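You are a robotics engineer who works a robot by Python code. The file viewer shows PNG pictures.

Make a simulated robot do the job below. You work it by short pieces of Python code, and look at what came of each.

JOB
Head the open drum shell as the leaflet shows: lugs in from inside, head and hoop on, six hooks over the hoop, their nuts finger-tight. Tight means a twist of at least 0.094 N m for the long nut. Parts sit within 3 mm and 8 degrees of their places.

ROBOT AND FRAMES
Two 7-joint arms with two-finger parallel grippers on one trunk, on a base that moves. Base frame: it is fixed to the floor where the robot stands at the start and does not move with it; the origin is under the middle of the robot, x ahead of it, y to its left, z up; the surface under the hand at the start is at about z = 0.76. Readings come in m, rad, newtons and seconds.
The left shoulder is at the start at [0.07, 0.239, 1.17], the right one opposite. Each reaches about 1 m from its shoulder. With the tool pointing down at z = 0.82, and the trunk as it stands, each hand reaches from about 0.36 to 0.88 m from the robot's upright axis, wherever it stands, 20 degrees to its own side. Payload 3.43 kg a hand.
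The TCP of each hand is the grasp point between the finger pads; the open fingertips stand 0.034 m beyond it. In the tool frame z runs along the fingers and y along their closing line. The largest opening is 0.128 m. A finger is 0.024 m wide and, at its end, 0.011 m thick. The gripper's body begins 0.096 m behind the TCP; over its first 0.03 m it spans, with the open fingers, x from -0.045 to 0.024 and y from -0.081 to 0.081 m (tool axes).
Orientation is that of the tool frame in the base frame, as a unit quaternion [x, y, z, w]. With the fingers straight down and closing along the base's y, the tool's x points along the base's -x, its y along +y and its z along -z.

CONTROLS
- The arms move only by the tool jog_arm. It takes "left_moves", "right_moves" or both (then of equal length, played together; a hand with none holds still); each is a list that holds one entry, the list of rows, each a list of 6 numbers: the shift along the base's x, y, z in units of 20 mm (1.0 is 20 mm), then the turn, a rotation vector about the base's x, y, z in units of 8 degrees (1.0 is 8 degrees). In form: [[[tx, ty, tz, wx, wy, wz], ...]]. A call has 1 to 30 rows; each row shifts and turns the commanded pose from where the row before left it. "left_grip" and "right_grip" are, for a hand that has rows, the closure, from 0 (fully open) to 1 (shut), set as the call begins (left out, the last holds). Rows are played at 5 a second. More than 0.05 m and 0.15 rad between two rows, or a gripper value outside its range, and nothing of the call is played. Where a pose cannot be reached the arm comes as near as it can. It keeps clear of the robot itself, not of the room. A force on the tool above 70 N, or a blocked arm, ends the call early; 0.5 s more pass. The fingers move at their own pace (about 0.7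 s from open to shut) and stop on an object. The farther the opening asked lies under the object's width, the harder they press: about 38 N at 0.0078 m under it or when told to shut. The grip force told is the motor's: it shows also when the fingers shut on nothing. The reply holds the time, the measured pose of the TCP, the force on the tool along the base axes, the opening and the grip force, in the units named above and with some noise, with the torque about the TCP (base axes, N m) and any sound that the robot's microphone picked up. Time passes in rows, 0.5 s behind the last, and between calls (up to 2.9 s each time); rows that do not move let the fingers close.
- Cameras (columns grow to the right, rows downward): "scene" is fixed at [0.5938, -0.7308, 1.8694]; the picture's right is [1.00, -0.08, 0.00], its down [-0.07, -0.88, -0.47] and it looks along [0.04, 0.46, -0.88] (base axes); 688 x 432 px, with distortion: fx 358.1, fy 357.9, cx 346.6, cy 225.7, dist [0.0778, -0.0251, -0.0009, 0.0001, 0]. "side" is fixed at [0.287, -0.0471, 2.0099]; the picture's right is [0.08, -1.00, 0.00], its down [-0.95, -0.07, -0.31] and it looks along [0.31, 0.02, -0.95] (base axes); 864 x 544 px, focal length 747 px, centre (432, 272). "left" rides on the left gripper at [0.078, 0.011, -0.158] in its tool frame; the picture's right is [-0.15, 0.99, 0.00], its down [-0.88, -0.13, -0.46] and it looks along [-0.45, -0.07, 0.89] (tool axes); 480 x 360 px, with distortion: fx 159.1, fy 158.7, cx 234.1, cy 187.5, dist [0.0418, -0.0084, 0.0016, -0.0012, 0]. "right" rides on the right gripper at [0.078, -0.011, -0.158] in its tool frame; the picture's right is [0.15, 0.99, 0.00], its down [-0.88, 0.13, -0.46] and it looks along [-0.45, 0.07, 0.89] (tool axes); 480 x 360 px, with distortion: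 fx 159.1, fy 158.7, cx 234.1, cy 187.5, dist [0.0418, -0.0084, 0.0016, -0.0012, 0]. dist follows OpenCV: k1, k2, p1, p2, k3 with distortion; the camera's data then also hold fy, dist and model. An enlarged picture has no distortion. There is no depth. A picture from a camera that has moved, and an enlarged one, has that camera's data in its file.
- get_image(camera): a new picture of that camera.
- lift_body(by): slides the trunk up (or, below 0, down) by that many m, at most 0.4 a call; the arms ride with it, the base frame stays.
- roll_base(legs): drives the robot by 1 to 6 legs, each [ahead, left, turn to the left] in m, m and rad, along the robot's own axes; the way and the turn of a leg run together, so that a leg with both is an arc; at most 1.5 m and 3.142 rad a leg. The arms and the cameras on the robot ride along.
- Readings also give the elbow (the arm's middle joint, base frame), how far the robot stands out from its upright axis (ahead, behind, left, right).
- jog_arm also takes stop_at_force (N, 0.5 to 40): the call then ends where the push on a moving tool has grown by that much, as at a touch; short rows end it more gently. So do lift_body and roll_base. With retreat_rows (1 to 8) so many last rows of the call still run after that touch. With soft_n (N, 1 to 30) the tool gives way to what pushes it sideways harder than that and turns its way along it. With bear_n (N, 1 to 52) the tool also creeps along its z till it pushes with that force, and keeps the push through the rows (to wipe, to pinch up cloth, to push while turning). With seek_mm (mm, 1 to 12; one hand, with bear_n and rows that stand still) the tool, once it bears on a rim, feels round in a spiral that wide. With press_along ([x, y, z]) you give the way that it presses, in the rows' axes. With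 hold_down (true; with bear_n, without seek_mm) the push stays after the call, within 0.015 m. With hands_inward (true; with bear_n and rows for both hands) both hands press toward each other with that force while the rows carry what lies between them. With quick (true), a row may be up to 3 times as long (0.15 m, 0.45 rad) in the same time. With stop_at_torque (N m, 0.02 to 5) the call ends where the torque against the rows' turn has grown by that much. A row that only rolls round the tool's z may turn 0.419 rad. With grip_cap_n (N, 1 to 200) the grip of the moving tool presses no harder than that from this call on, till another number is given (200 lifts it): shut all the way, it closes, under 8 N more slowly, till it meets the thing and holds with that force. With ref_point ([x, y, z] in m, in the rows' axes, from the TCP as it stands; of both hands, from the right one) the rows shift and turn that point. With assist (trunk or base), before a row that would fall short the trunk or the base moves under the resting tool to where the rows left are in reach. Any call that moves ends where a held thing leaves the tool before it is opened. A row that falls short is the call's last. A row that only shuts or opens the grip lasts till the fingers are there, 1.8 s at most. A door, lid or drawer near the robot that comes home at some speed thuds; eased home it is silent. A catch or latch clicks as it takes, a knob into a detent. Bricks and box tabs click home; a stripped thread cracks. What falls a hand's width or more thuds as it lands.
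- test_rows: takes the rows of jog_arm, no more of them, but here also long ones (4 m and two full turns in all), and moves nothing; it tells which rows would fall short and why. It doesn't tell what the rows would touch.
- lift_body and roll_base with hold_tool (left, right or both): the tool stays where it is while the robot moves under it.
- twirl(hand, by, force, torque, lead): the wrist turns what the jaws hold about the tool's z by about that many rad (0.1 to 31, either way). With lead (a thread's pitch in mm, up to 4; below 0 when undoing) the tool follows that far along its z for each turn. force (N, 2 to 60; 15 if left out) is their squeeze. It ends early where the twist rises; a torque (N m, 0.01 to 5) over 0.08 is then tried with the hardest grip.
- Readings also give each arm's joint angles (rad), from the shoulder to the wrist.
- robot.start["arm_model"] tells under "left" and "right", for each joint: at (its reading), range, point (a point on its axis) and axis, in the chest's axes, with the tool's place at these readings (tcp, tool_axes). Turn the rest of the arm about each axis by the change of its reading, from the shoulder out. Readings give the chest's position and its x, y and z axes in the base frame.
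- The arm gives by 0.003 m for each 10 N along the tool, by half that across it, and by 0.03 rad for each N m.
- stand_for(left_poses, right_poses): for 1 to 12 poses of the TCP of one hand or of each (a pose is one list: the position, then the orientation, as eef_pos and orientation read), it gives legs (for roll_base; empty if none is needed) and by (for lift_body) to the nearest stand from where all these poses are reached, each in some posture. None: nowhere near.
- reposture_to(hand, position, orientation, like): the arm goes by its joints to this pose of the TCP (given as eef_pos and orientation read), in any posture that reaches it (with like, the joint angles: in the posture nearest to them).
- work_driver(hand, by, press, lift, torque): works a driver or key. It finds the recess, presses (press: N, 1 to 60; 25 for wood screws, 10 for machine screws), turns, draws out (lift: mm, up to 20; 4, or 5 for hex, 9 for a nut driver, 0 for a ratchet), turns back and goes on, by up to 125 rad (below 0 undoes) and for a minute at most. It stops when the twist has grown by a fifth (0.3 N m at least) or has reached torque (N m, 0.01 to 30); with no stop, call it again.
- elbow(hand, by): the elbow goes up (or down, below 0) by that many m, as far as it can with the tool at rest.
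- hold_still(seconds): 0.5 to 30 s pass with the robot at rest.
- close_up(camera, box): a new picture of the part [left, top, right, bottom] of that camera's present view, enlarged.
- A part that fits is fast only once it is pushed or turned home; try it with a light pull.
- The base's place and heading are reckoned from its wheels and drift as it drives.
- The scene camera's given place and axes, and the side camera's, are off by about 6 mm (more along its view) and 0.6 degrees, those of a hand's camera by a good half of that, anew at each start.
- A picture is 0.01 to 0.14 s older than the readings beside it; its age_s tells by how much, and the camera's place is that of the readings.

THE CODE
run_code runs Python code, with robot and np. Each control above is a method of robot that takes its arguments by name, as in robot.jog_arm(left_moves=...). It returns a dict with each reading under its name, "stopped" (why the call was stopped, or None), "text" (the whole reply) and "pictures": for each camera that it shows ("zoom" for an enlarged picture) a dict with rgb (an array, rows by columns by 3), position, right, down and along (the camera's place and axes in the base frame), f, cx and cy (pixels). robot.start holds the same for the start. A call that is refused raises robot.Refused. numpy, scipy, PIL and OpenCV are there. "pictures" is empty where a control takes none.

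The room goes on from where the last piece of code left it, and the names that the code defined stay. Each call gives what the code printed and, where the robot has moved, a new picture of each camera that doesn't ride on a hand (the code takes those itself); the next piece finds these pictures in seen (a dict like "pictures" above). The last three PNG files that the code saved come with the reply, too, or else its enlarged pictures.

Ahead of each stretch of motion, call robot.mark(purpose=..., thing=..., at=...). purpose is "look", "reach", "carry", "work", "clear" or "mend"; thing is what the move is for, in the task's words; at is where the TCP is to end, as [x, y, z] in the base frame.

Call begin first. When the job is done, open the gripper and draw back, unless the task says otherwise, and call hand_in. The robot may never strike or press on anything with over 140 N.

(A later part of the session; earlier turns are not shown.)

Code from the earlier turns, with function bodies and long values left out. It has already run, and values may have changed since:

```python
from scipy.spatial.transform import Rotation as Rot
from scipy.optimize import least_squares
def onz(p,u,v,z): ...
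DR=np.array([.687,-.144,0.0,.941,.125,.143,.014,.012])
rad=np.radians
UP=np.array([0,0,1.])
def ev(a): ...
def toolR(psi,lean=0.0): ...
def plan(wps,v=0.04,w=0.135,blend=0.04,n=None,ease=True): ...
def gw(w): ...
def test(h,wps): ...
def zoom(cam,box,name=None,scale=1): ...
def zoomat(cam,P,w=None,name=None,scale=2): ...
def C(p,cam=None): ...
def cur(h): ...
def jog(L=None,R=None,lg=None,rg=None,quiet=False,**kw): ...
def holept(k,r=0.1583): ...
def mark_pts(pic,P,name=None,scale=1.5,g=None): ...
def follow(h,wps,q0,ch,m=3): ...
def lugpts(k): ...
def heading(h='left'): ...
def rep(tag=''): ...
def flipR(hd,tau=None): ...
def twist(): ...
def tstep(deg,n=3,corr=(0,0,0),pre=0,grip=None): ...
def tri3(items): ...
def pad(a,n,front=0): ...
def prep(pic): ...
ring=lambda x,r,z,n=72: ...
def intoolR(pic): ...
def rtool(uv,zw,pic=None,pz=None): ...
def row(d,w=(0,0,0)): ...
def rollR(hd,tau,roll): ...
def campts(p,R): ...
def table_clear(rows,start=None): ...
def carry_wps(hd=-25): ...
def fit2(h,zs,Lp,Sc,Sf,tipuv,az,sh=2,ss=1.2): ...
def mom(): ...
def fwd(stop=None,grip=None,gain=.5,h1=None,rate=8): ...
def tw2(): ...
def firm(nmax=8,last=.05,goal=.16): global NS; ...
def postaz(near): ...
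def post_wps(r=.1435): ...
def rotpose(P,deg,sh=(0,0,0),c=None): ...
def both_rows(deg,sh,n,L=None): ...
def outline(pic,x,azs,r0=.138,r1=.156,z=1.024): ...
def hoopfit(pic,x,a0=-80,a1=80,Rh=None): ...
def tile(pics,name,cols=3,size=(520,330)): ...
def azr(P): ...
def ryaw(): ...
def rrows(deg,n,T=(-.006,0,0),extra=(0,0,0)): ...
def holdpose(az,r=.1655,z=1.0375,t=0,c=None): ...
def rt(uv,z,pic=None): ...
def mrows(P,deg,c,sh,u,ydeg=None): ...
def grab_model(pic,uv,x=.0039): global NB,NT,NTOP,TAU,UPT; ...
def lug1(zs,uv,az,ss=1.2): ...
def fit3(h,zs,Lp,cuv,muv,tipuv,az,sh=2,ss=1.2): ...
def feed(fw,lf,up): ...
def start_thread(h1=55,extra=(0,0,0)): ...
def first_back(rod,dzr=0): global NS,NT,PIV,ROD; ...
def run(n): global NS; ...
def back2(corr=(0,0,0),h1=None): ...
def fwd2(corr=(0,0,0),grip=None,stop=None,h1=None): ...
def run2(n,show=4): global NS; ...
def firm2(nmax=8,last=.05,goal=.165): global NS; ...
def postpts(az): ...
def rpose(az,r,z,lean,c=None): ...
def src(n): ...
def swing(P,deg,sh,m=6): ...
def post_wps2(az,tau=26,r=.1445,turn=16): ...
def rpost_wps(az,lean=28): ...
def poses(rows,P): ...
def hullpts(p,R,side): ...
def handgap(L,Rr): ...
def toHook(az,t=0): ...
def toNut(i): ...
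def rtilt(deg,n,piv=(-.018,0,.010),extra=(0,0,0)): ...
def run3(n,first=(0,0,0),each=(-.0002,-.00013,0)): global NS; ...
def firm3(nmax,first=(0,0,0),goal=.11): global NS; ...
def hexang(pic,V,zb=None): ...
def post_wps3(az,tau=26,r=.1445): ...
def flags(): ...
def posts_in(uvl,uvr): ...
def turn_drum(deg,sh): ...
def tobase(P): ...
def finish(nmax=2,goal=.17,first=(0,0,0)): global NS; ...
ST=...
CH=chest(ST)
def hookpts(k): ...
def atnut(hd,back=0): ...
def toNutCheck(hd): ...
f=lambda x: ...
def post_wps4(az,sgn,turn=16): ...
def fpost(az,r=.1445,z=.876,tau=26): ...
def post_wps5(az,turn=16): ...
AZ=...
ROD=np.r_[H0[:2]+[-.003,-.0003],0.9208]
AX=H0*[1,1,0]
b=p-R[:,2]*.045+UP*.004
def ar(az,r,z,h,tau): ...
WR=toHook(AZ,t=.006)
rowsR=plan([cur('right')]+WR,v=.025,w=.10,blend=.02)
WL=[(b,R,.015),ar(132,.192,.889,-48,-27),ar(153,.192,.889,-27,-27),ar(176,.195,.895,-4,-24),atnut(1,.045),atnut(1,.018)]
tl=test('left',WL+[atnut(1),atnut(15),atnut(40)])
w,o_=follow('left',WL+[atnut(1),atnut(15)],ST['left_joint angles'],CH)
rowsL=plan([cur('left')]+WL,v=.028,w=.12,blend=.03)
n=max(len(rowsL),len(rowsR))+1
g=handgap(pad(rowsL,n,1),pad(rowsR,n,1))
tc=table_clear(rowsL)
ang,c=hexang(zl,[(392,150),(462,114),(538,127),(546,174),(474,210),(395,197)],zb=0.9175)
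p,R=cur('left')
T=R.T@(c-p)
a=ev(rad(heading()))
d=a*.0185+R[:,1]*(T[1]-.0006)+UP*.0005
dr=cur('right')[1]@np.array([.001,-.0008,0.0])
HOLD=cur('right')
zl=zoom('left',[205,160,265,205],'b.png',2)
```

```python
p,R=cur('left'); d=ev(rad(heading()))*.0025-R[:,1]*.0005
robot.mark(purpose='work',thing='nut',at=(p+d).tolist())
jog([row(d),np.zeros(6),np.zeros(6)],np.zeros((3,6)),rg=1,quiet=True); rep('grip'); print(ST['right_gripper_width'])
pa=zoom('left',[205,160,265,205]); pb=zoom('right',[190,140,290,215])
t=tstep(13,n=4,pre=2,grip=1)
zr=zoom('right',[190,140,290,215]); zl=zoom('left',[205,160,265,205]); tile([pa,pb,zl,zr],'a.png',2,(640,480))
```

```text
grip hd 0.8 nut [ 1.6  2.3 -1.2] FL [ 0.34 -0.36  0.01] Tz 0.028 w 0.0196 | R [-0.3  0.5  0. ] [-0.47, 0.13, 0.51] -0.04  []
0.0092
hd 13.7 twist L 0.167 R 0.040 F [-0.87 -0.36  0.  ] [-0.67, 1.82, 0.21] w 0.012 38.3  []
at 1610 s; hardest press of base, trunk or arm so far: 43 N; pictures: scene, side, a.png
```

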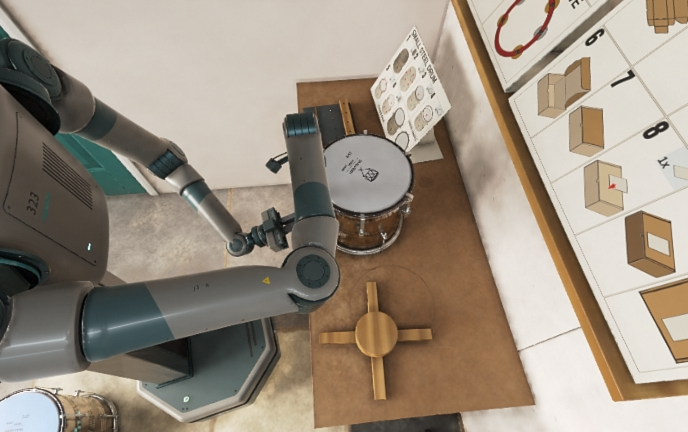

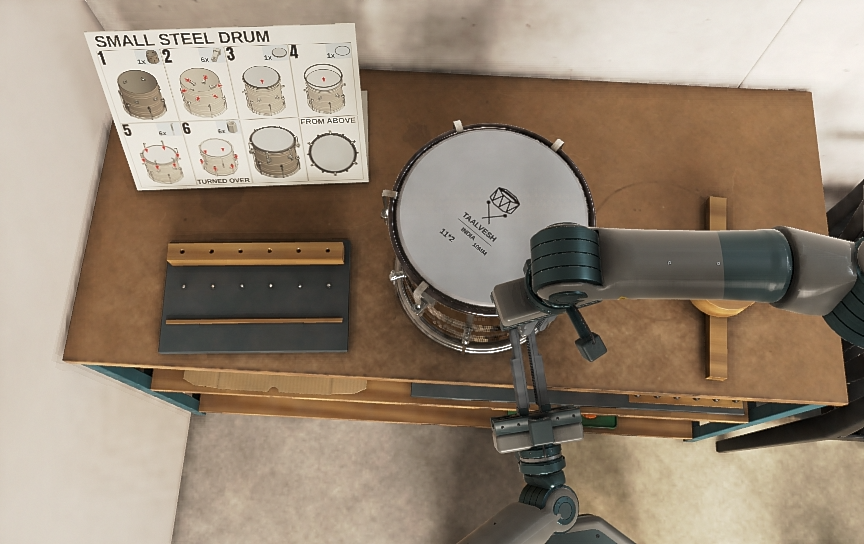

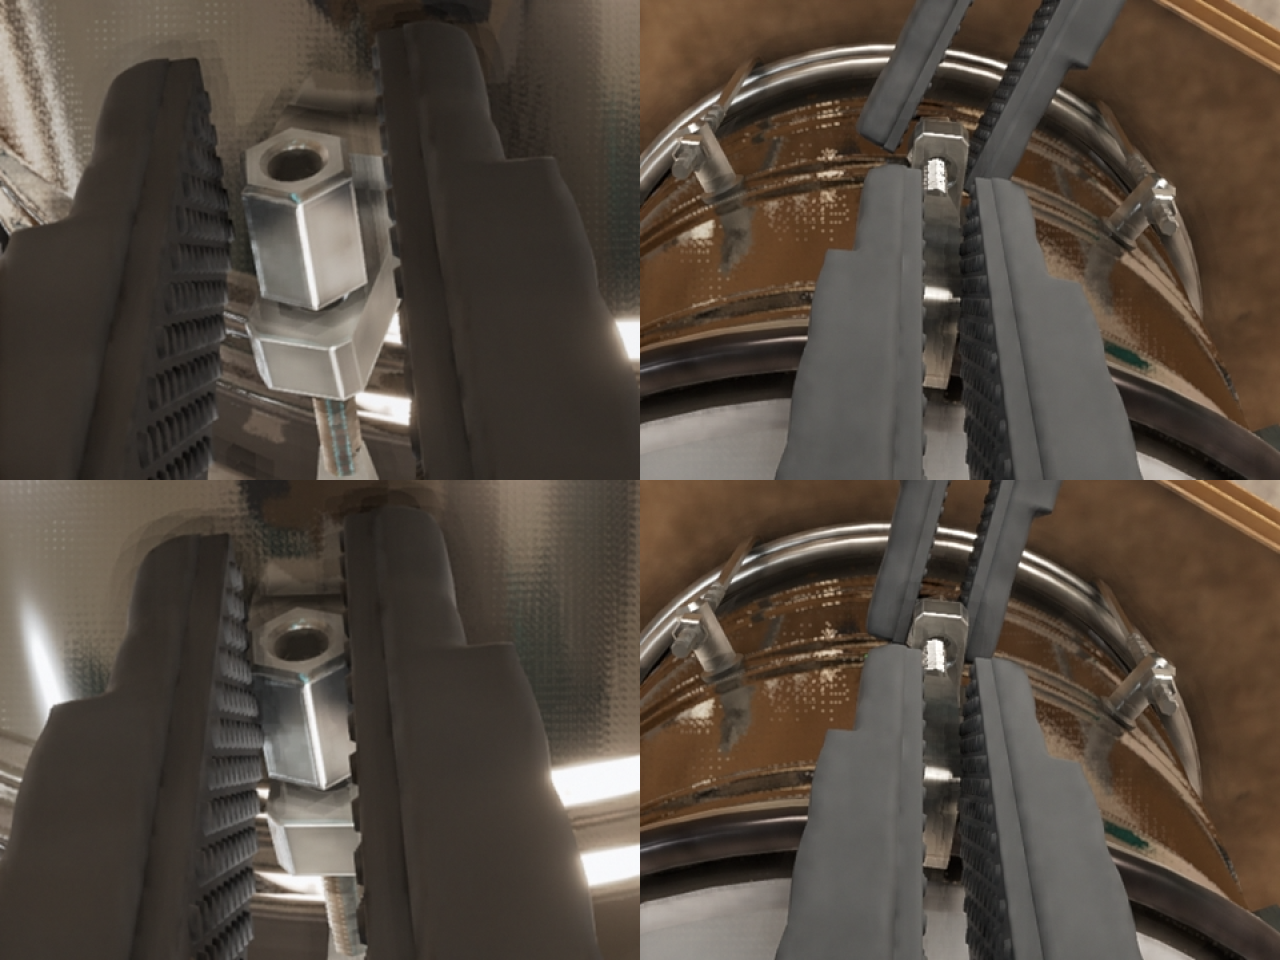

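```python
robot.mark(purpose='work',thing='nut',at=cur('left')[0].tolist())
def toseat(hmax=47):
    while heading()<hmax-3:
        t=tstep(min(11,hmax-heading()),n=3,grip=1)
        if (t>.21 and ST['left_gripper_width']>.0124) or t>.28 or ST['stopped'] or 'leant' in ST['text']: return True
    return False
s=toseat(); print(s)
zr=zoom('right',[190,140,290,215]); zl=zoom('left',[205,160,265,205]); tile([zl,zr],'a.png',2,(640,480)); print(ST['left_joint angles'])
```

```text
hd 24.4 twist L 0.361 R 0.180 F [-0.75  1.12  0.5 ] [-0.43, 0.8, -0.59] w 0.0125 38.3  []
True
[0.197, 0.244, -1.173, 1.422, 1.51, 1.388, -1.222]
at 1611 s; hardest press of base, trunk or arm so far: 43 N; pictures: scene, side, a.png
```

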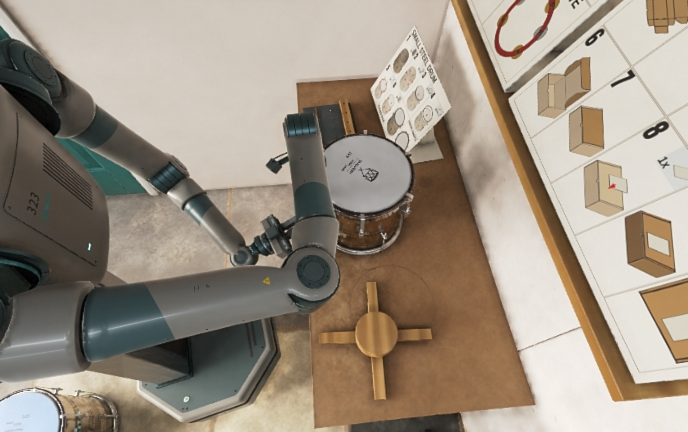

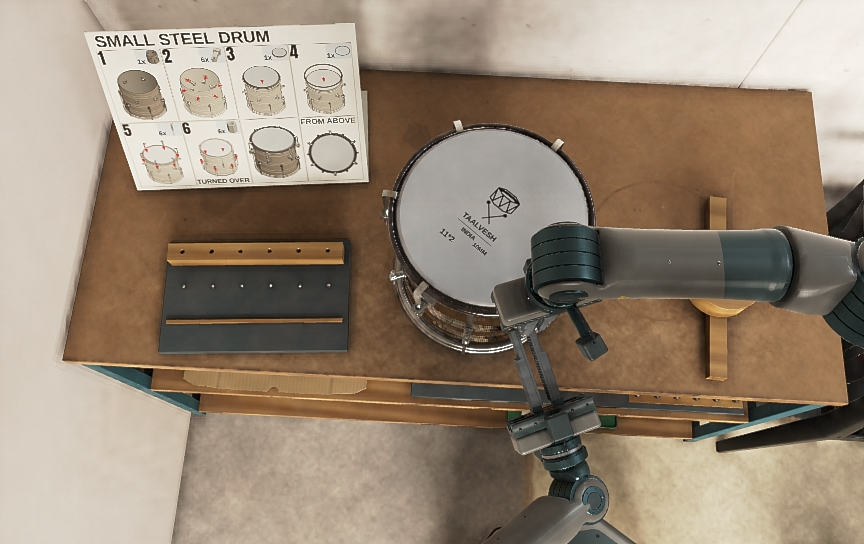

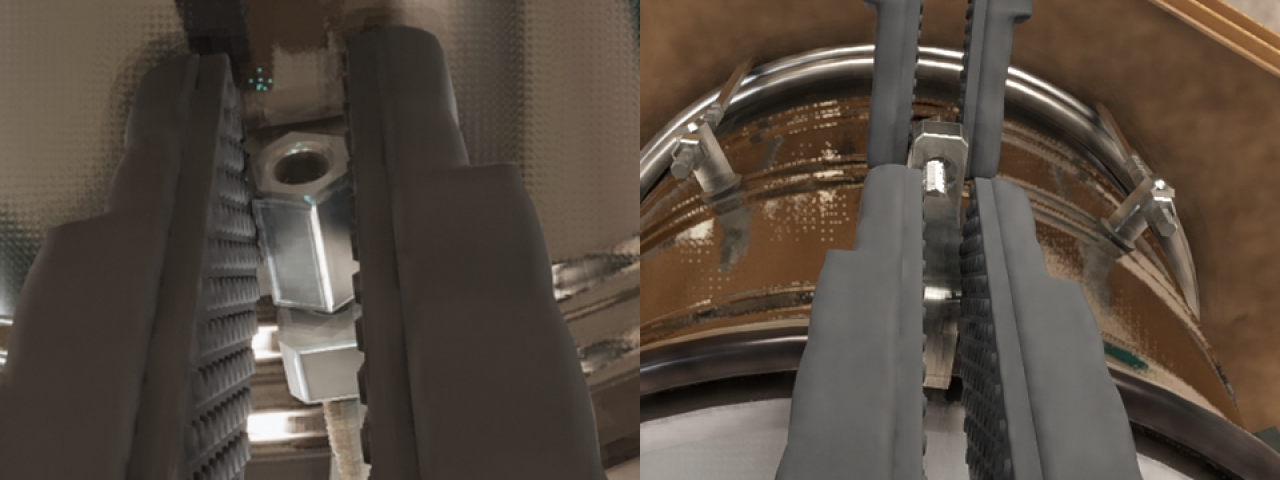

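```python
pl,Rl=cur('left'); pr,Rr=cur('right'); h=heading()
WL=[(pl-ev(rad(h))*.045-UP*.003,Rl,.02),(np.array([.43,-.12,.93]),flipR(rad(8),rad(5)))]
WR=[(pr+ev(rad(AZ))*.04+UP*.008,Rr,.02),(np.array([.46,-.36,1.10]),Rr)]
tl=test('left',WL); tr=test('right',WR); print(tl[:300],tr[:300])
rowsL=plan([cur('left')]+WL,v=.03); rowsR=plan([cur('right')]+WR,v=.035); n=max(len(rowsL),len(rowsR))+2
g=handgap(pad(rowsL,n,2),pad(rowsR,n,2)); tc=table_clear(rowsL); print(g,tc)
assert 'short' not in tl+tr and g.min()>.055 and tc.min()>.03
robot.mark(purpose='clear',thing='hook and nut',at=WL[-1][0].tolist())
jog(pad(rowsL,n,2),pad(rowsR,n,2),lg=gw(.03),rg=gw(.04),quiet=True); print(flags())
for h in('left','right'): print(h,cur(h)[0].round(3),ST[h+'_ft_force'],ST[h+'_gripper_width'])
zs3=zoom('side',[390,100,650,380],'a.png',1.3); zc3=zoom('scene',[290,125,440,265],'b.png',1.8)
zs=zoomat('side',holept(4)+UP*.03,w=72,name='c.png',scale=1.2)
```

```text
every row is in reach every row is in reach
[0.07  0.07  0.073 0.079 0.091 0.097 0.124 0.145 0.166 0.179 0.186] [0.087 0.106 0.135 0.159 0.183 0.201 0.209]
(None, [])
left [ 0.429 -0.12   0.93 ] [1.0, 0.3, -0.8] 0.0298
right [ 0.46  -0.36   1.101] [-1.1, -1.2, 0.5] 0.04
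at 1614 s; hardest press of base, trunk or arm so far: 43 N; pictures: scene, side, a.png, b.png, c.png
```

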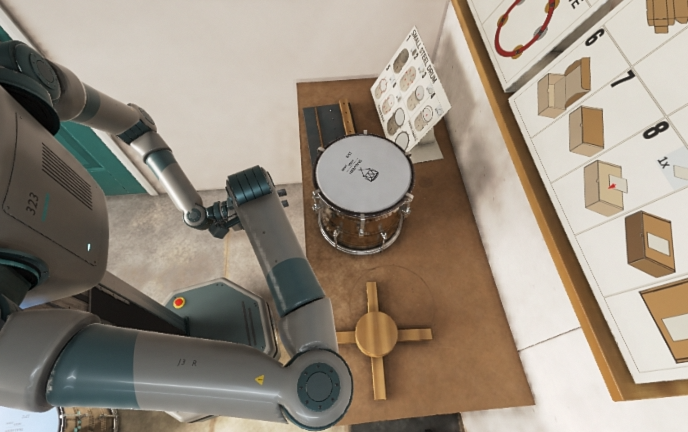

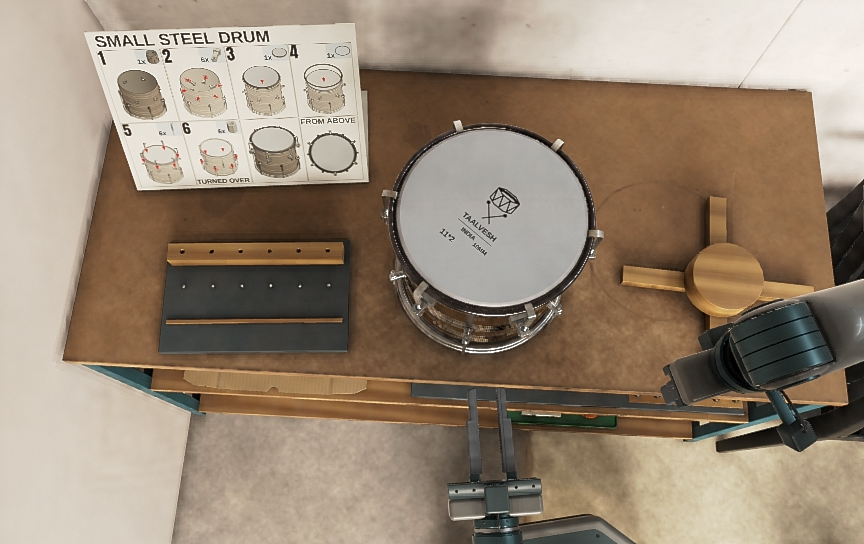

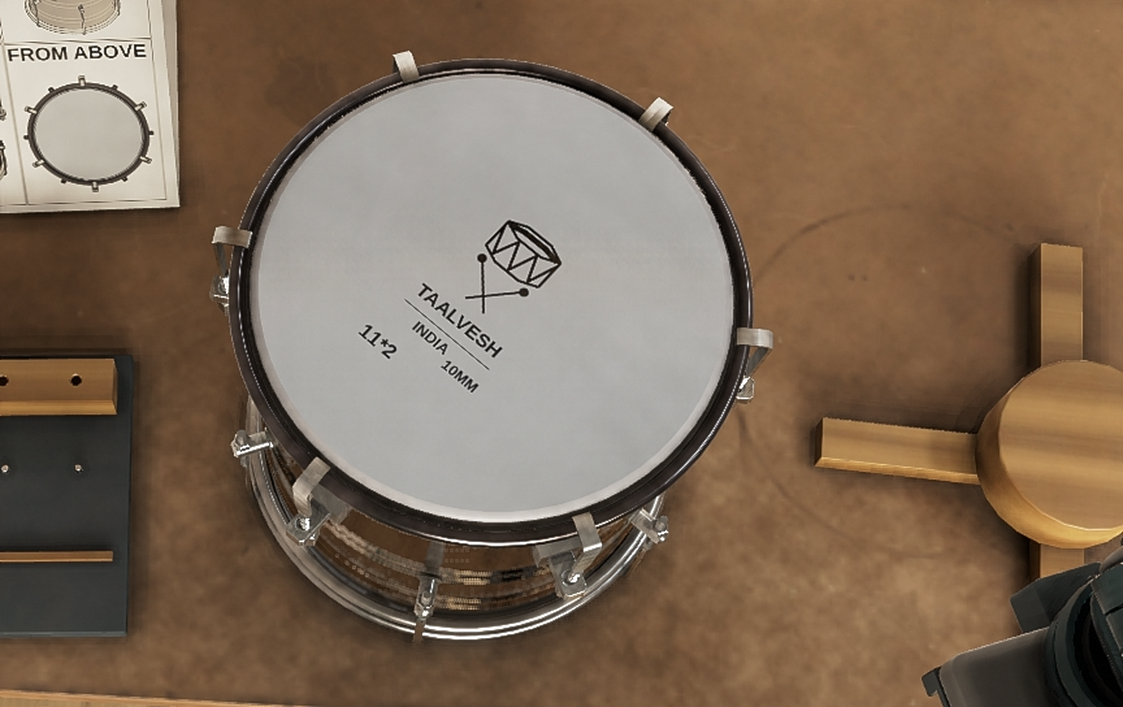

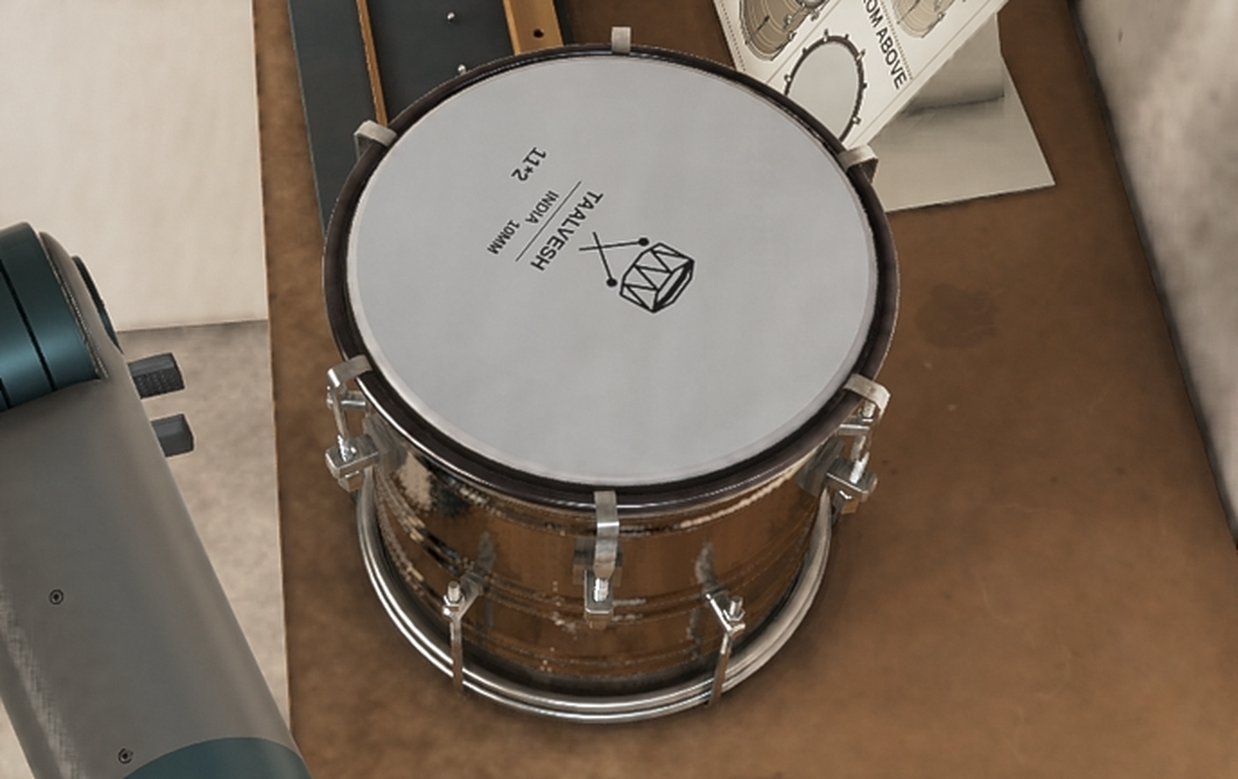

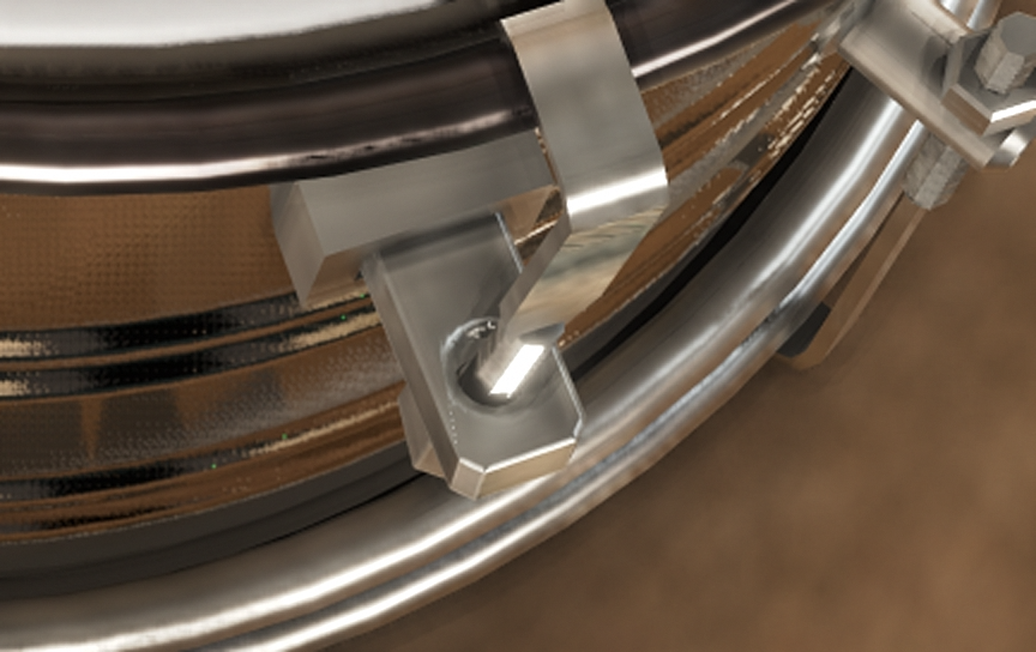

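```python
DR[:3]=[0.6990,-0.1060,DR[2]+rad(.1)]
ZS=[zoomat('side',holept(k)+UP*.055,w=72) for k in range(6)]; ZC=[zoomat('scene',holept(k)+UP*.05,w=60) for k in range(6)]
print([round((np.degrees(DR[2])+60*k)%360,1) for k in range(6)],ZS[0]['rgb'].shape,ZC[0]['rgb'].shape)
tile([mark_pts(ZS[k],np.r_[lugpts(k),hookpts(k)],None,1) for k in range(6)],'a.png',2,(691,435))
tile([mark_pts(ZC[k],np.r_[lugpts(k),hookpts(k)],None,1) for k in range(6)],'b.png',2,(688,432))
zl=zoom('left',[150,120,330,255],'c.png',2)
```

```text
[np.float64(322.1), np.float64(22.1), np.float64(82.1), np.float64(142.1), np.float64(202.1), np.float64(262.1)] (544, 864, 3) (433, 688, 3)
at 1614 s; hardest press of base, trunk or arm so far: 43 N; pictures: a.png, b.png, c.png
```

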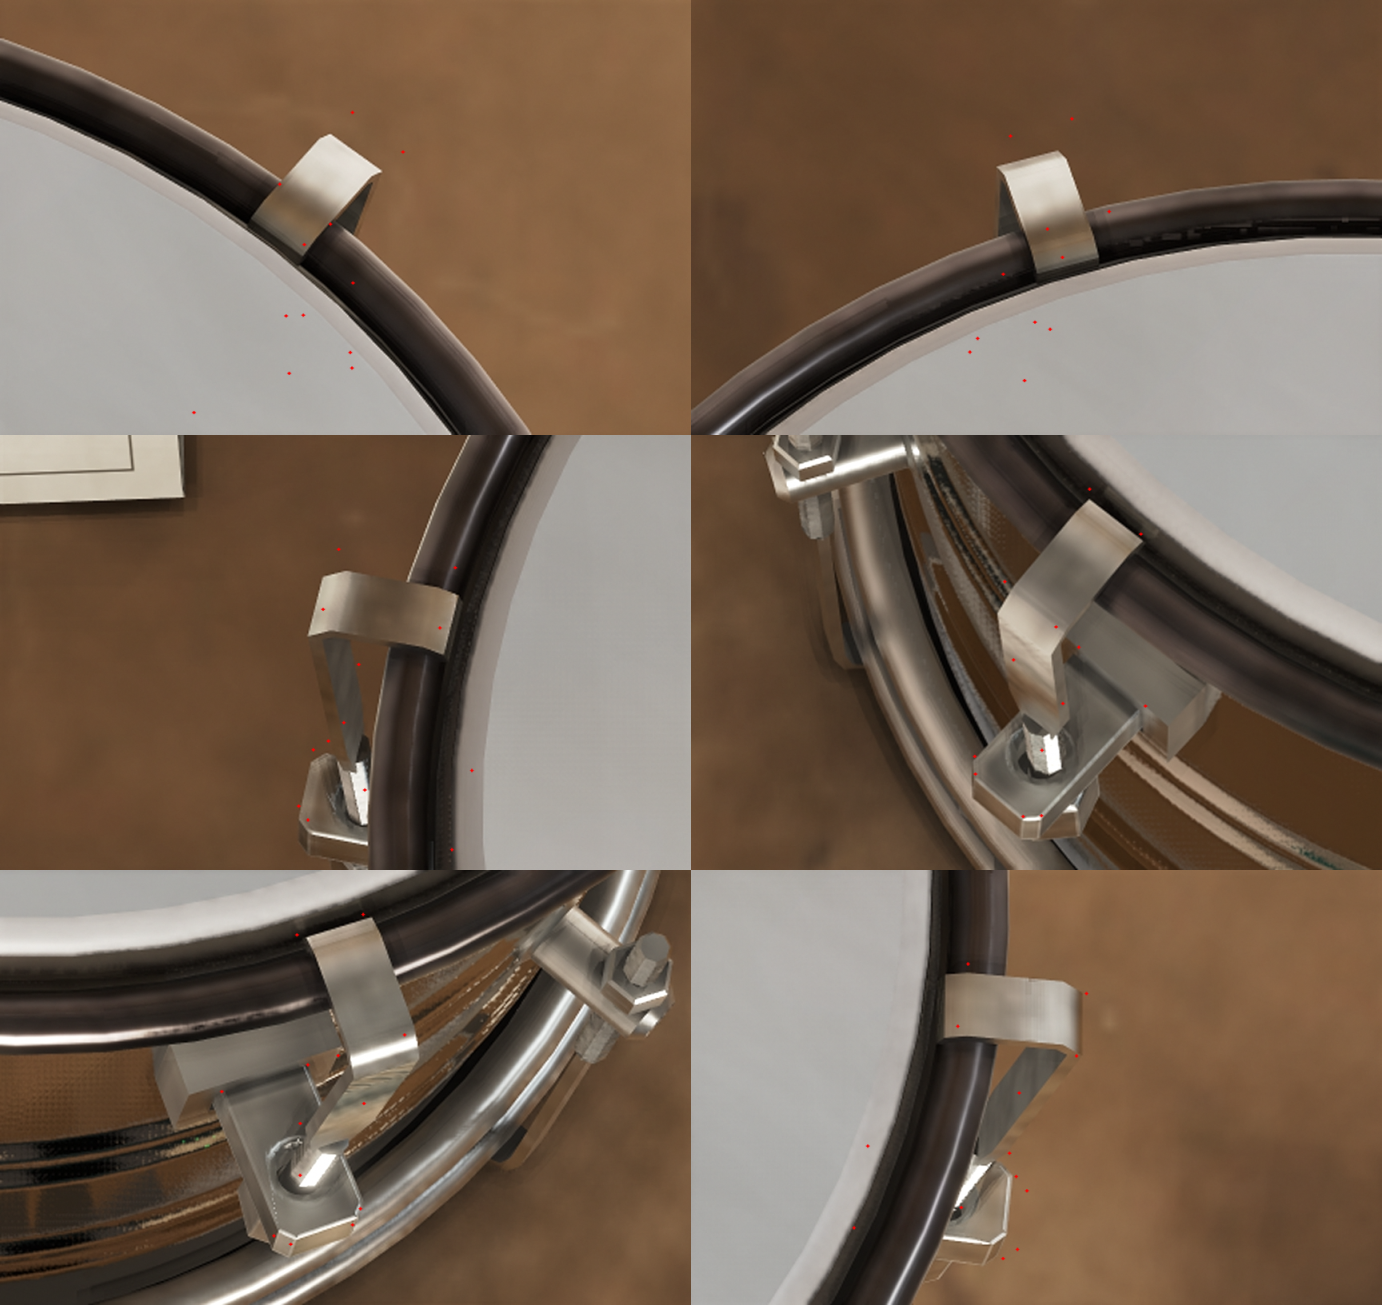

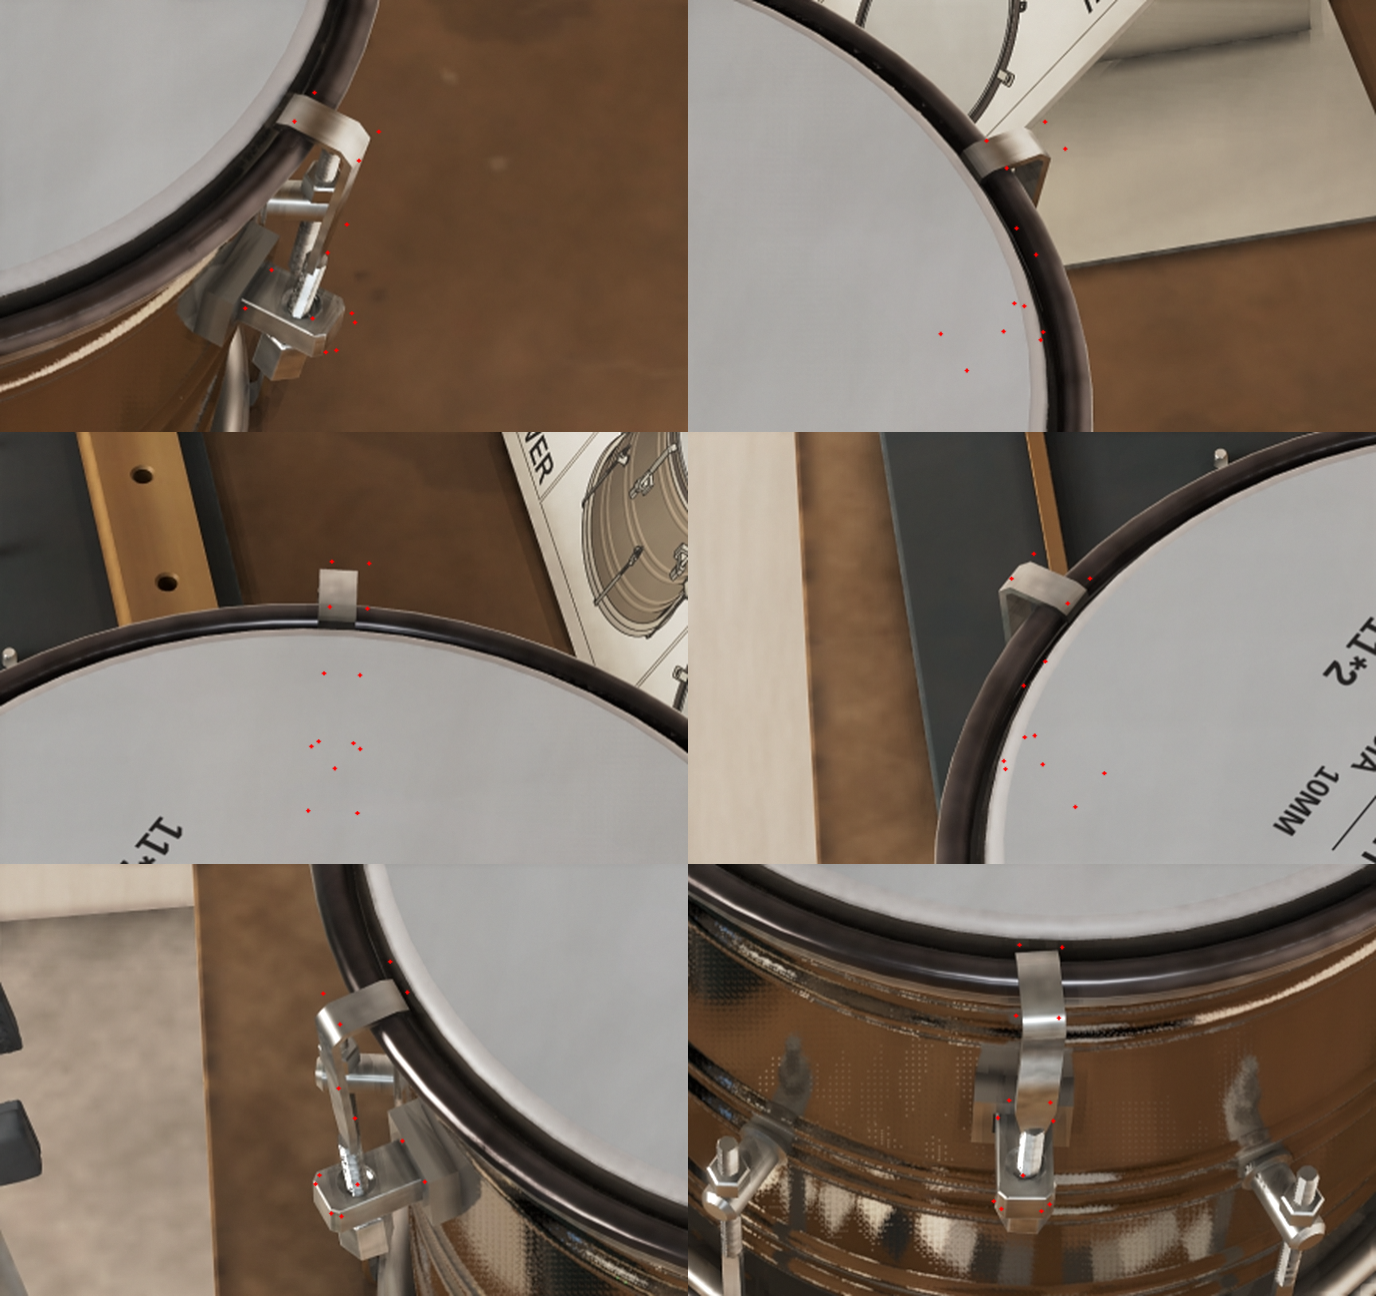

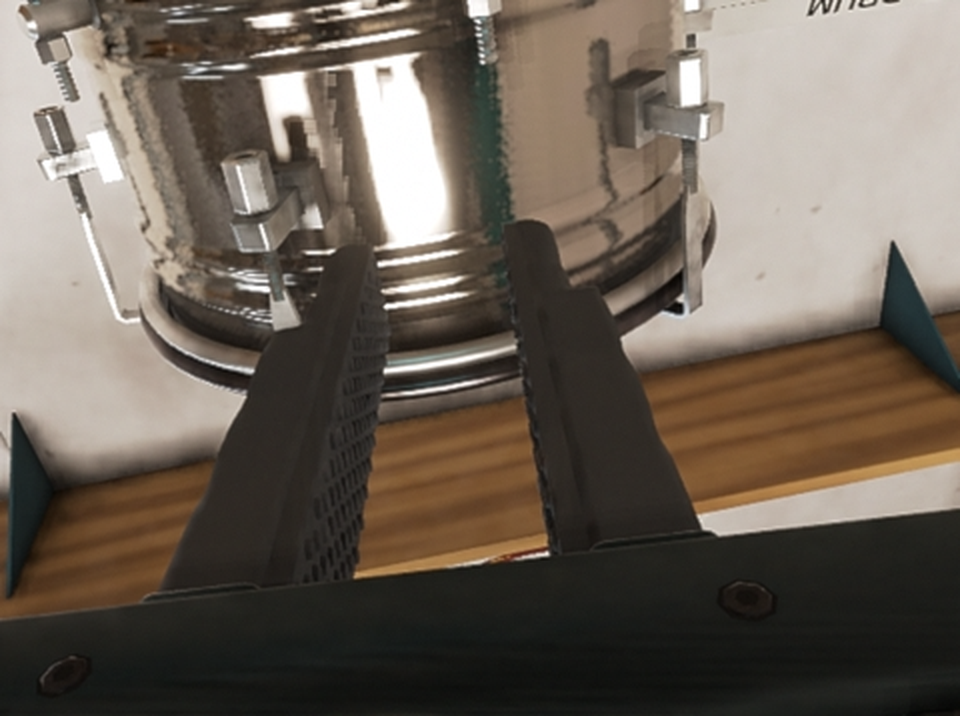

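```python
Sin=[[(250,219),(300,258)],[(346,274),(407,259)],[(459,160),(444,219)],[(399,64),(451,106)],[(307,67),(372,48)],[(254,104),(254,167)]]
Sout=[[(330,134),(381,172)],[(306,166),(367,151)],[(323,141),(308,201)],[(308,177),(361,220)],[(352,192),(417,173)],[(390,116),(387,179)]]
Cin=[[(296,95),(277,121)],[(274,153),(291,178)],[(319,189),(356,190)],[(398,162),(377,185)],[(391,115),(409,144)],[(328,89),(370,86)]]
Pin=[];Pout=[];tw=[]
for k in range(6):
    s=np.mean(Sin[k],0)/.8; c=np.mean(Cin[k],0); P,res=tri3([(ZS[k],*s),(ZC[k],*c)]); Pin.append(P)
    e=[onz(C(ZS[k]),u/.8,v/.8,P[2]) for u,v in Sin[k]]; e2=[onz(C(ZS[k]),u/.8,v/.8,P[2]-.004) for u,v in Sout[k]]; Pout.append(np.mean(e2,0))
    d=(e[1]-e[0])+(e2[1]-e2[0]); tw.append(np.degrees(np.arctan2(d[1],d[0]))); print(k,P.round(4),res)
Pin=np.array(Pin); Pout=np.array(Pout)
# lug tips (middle of the top front edge)
L4,r4=tri3([(ZS[4],324/.8,(1231.5-870)/.8),(ZC[4],324,1201-864)]); L5,r5=tri3([(ZS[5],(1008-691)/.8,(1206-870)/.8),(ZC[5],1026-688,1200-864)]); print(L4.round(4),r4,L5.round(4),r5)
zt=(L4[2]+L5[2])/2
LT={4:L4,5:L5,3:onz(C(ZS[3]),(998-691)/.8,(798-435)/.8,zt),2:onz(C(ZS[2]),306/.8,(790-435)/.8,zt),0:onz(C(ZC[0]),334,321,zt)}
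f=lambda x:np.concatenate([(LT[k][:2]-x[:2]-x[3]*ev(x[2]+k*np.pi/3)[:2]) for k in LT])
s=least_squares(f,[DR[0],DR[1],DR[2],.168]); x=s.x; print('shell',x[:2].round(4),np.degrees(x[2]).round(2),x[3].round(4)); print({k:(s.fun[2*i:2*i+2]*1e3).round(1).tolist() for i,k in enumerate(LT)})
for k in range(6):
    o=ev(x[2]+k*np.pi/3); t=np.cross(UP,o); a=Pin[k]-[x[0],x[1],0]; b=Pout[k]-[x[0],x[1],0]
    print(k,'claw tip r %.1f t %.1f z %.1f | bend r %.1f t %.1f | twist %.1f'%(a@o*1e3,a@t*1e3,a[2]*1e3,b@o*1e3,b@t*1e3,(tw[k]-np.degrees(np.arctan2(t[1],t[0]))+90)%180-90))
print('hoop',hoopfit(zs3,x[:3],-180,180)[:2]-x[:2])
```

```text
0 [ 0.8071 -0.189   1.0244] [0.1, 0.1]
1 [ 0.824  -0.052   1.0252] [0.2, 0.2]
2 [0.7158 0.033  1.026 ] [0.2, 0.2]
3 [ 0.5873 -0.0196  1.0254] [0.7, 0.7]
4 [ 0.5687 -0.1609  1.0261] [0.4, 0.4]
5 [ 0.6792 -0.2441  1.0253] [0.3, 0.3]
[ 0.5436 -0.1695  0.9457] [0.2, 0.2] [ 0.6773 -0.2699  0.9469] [0.2, 0.2]
shell [ 0.6979 -0.1045] -397.38 0.1664
{4: [-0.7, -1.0], 5: [0.8, -0.4], 3: [0.3, 0.9], 2: [0.6, -0.4], 0: [-1.0, 0.9]}
0 claw tip r 138.1 t -0.9 z 1024.4 | bend r 159.7 t -0.2 | twist 0.4
1 claw tip r 136.6 t -0.0 z 1025.2 | bend r 158.5 t -1.1 | twist -2.7
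2 claw tip r 138.6 t -0.1 z 1026.0 | bend r 159.9 t -0.6 | twist -0.3
3 claw tip r 139.4 t -0.3 z 1025.4 | bend r 159.6 t -0.0 | twist 1.8
4 claw tip r 141.0 t 2.3 z 1026.1 | bend r 158.9 t 2.9 | twist -1.5
5 claw tip r 140.8 t -0.6 z 1025.3 | bend r 161.0 t 3.6 | twist 6.7
hoop [ 0.6959 -0.1044  0.1479] 138 rms 0.00033
hoop [-0.002   0.0001]
at 1614 s; hardest press of base, trunk or arm so far: 43 N; pictures: none, as the robot has not moved
```

```python
DR[:3]=x[:3]; AZ=(np.degrees(DR[2])+240)%360; print(AZ,HOLD[0].round(4),ROD)
NT=np.array([0,0,.024]); ROD=np.array([0.5513,-0.1646,0.9203])
PRh=(HOLD[0].copy(),toolR(rad(AZ-180)))
WL=[atnut(17,.045),atnut(17,.016)]; WR=[(PRh[0]+ev(rad(AZ))*.04+UP*.006,PRh[1],.02),PRh]
tl=test('left',WL+[atnut(17)]); tr=test('right',WR); print(tl[:300],tr[:300])
rowsL=plan([cur('left')]+WL,v=.025,blend=.02); rowsR=plan([cur('right')]+WR,v=.032); n=max(len(rowsL),len(rowsR))
g=handgap(pad(rowsL,n),pad(rowsR,n)); print(g,table_clear(rowsL))
assert 'short' not in tl+tr and g.min()>.055
robot.mark(purpose='mend',thing='hook and nut',at=atnut(17)[0].tolist())
jog(pad(rowsL,n),pad(rowsR,n),lg=gw(.0195),rg=gw(.028),quiet=True); print(flags())
for h,T in(('left',WL[-1]),('right',WR[-1])): p,R=cur(h); print(h,(p-T[0]).round(4),np.degrees(Rot.from_matrix(R@T[1].T).as_rotvec()).round(1),ST[h+'_ft_force'],ST[h+'_joint angles'])
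zr=zoom('right',[190,140,290,215],'a.png',2); zl=zoom('left',[205,155,265,200],'b.png',2); zl2=zoom('left',[195,155,295,230],'c.png',2)
```

```text
202.62132646830395 [ 0.5447 -0.169   1.0382] [ 0.5502 -0.1662  0.9208]
every row is in reach every row is in reach
[0.174 0.15  0.129 0.115 0.1   0.094 0.078 0.071 0.07 ] [0.203 0.189 0.17  0.149 0.124 0.108 0.1  ]
(None, [])
left [ 0.0009  0.0003 -0.0003] [ 0.1  0.1 -0.1] [0.3, 0.3, 0.5] [0.182, 0.328, -1.21, 1.491, 1.475, 1.316, -1.155]
right [ 0.0021 -0.0007 -0.0015] [ 0.1  0.2 -0.1] [0.5, -0.4, -1.0] [1.29, 0.084, -1.503, 1.541, -1.85, 1.602, -1.864]
at 1617 s; hardest press of base, trunk or arm so far: 43 N; pictures: scene, side, a.png, b.png, c.png
```

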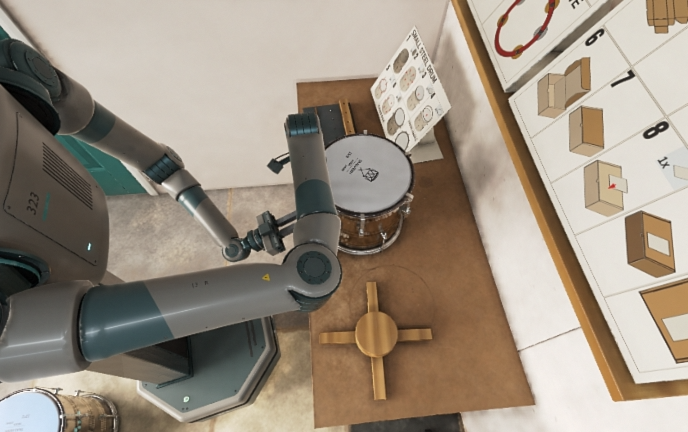

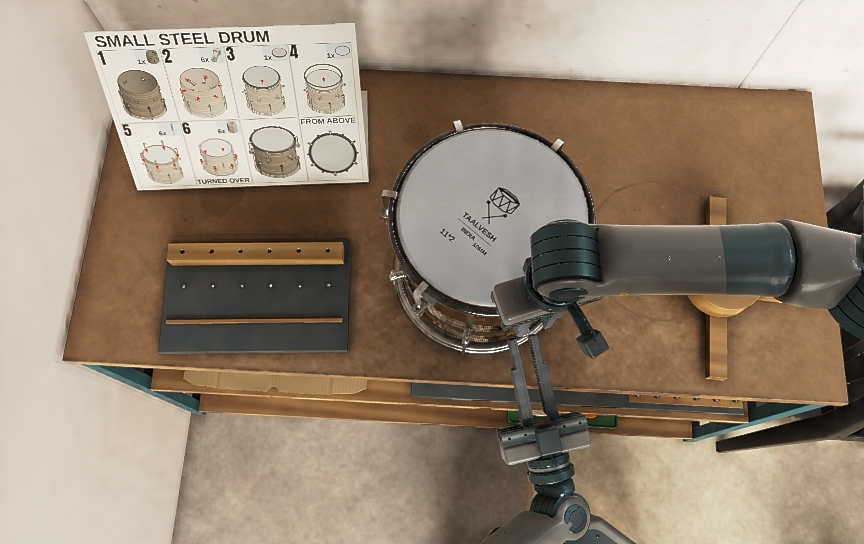

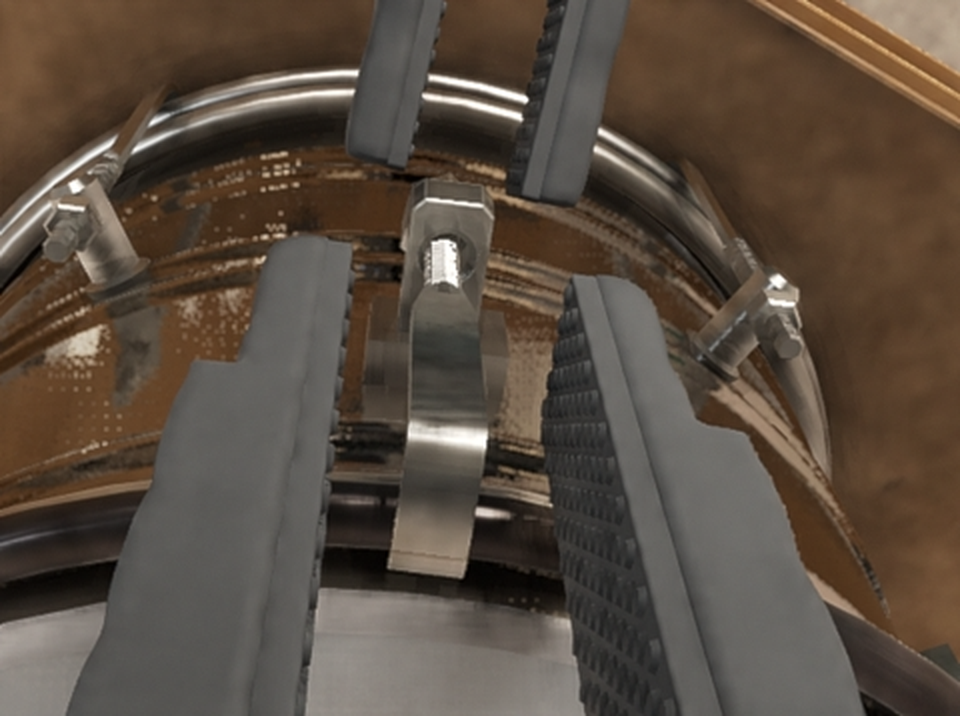

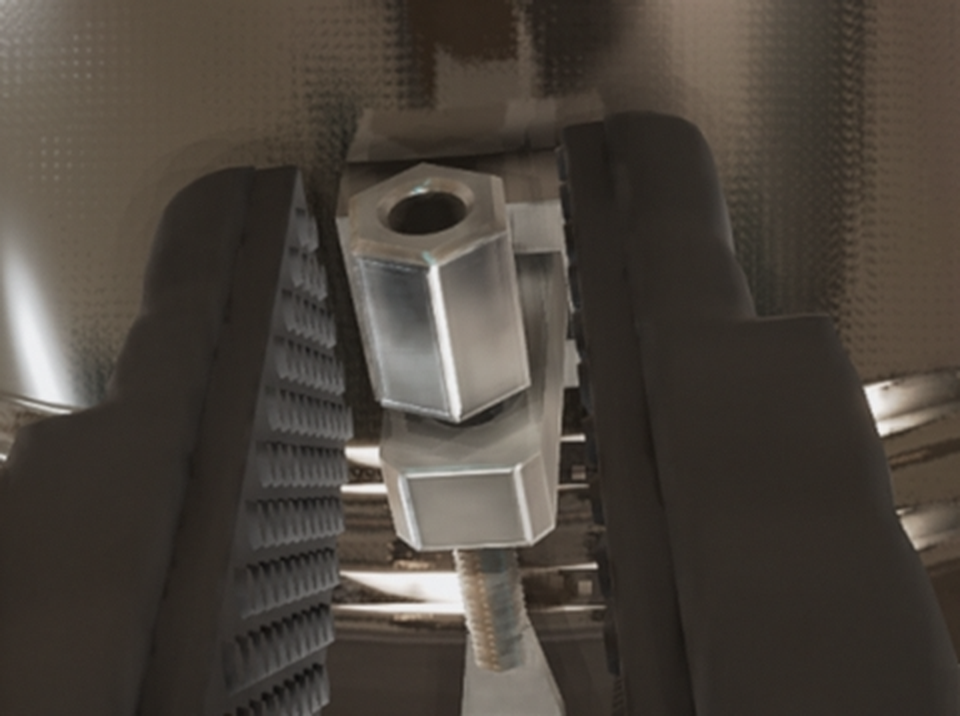

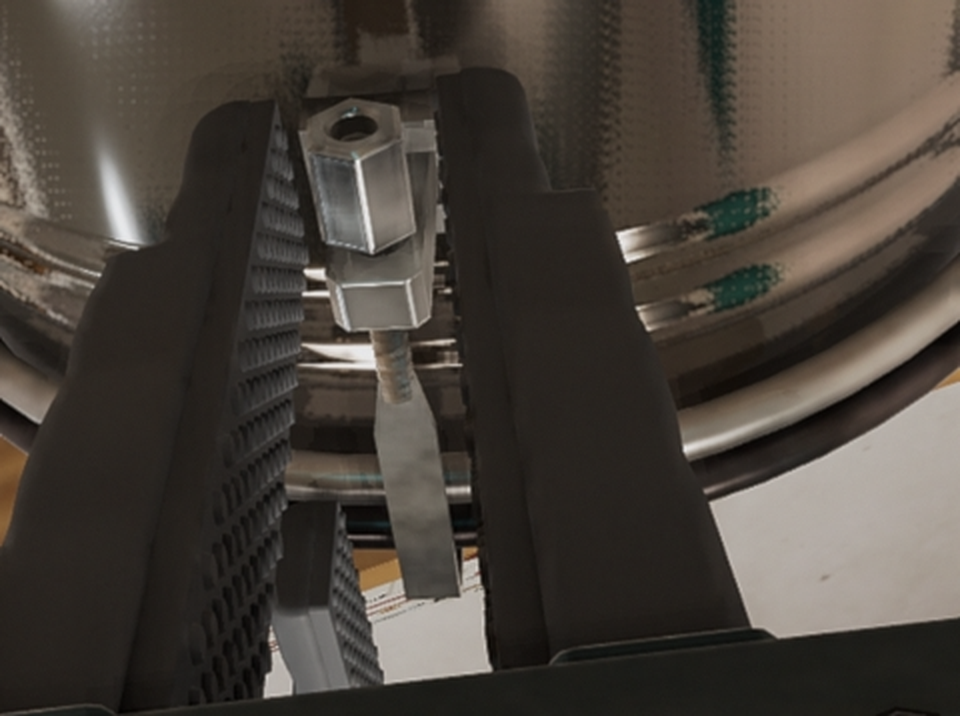

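```python
ang,c=hexang(zl,[(350,200),(424,163),(500,180),(505,228),(432,264),(354,248)],zb=0.9180)
p,R=cur('left'); T=R.T@(c-p); a=ev(rad(heading())); fw=(c-(p+R@[0,0,.0235]))@a; print(fw,T)
d=a*np.clip(fw,.012,.016)+R[:,1]*(T[1]-.0005)+UP*.0003; print(d.round(4))
dr=cur('right')[1]@np.array([.001,-.0005,0.0])
robot.mark(purpose='mend',thing='hook and nut',at=(p+d).tolist())
jog([row(d*.4),row(d*.35),row(d*.25)],[row(dr),np.zeros(6),np.zeros(6)],quiet=True); HOLD=cur('right'); rep('in')
pa=zoom('left',[205,160,265,205]); pb=zoom('right',[190,140,290,215])
if np.linalg.norm(ST['left_ft_force'])<2.5:
    jog(np.zeros((3,6)),np.zeros((3,6)),lg=1,rg=1,quiet=True); rep('grip'); print(ST['right_gripper_width'])
zr=zoom('right',[190,140,290,215],'b.png',2); zl=zoom('left',[205,160,265,205]); tile([pa,pb,zl,zr],'a.png',2,(640,480))
zs=zoomat('side',holept(3)+UP*.03,w=72,name='c.png',scale=1.2)
```

```text
centre in tool [ 0.0055 -0.0007  0.0359] radius 0.007 vertex headings [np.float64(-43.0), np.float64(17.0), np.float64(77.0)]
0.013443116931435494 [ 0.0055 -0.0007  0.0359]
[0.0132 0.0028 0.0003]
in hd 17.0 nut [-1.8 -0.6  1.6] FL [ 0.   0.6 -1.1] Tz -0.033 w 0.0195 | R [0. 0. 0.] [-0.1, 1.2, 0.0] 0.02  []
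grip hd 17.0 nut [-1.5 -1.9  1. ] FL [-0.6  -1.56  0.16] Tz -0.030 w 0.0123 | R [-1.3 -0.2  0.3] [-0.65, 1.32, -0.07] 0.04  []
0.009
at 1618 s; hardest press of base, trunk or arm so far: 43 N; pictures: scene, side, b.png, a.png, c.png
```

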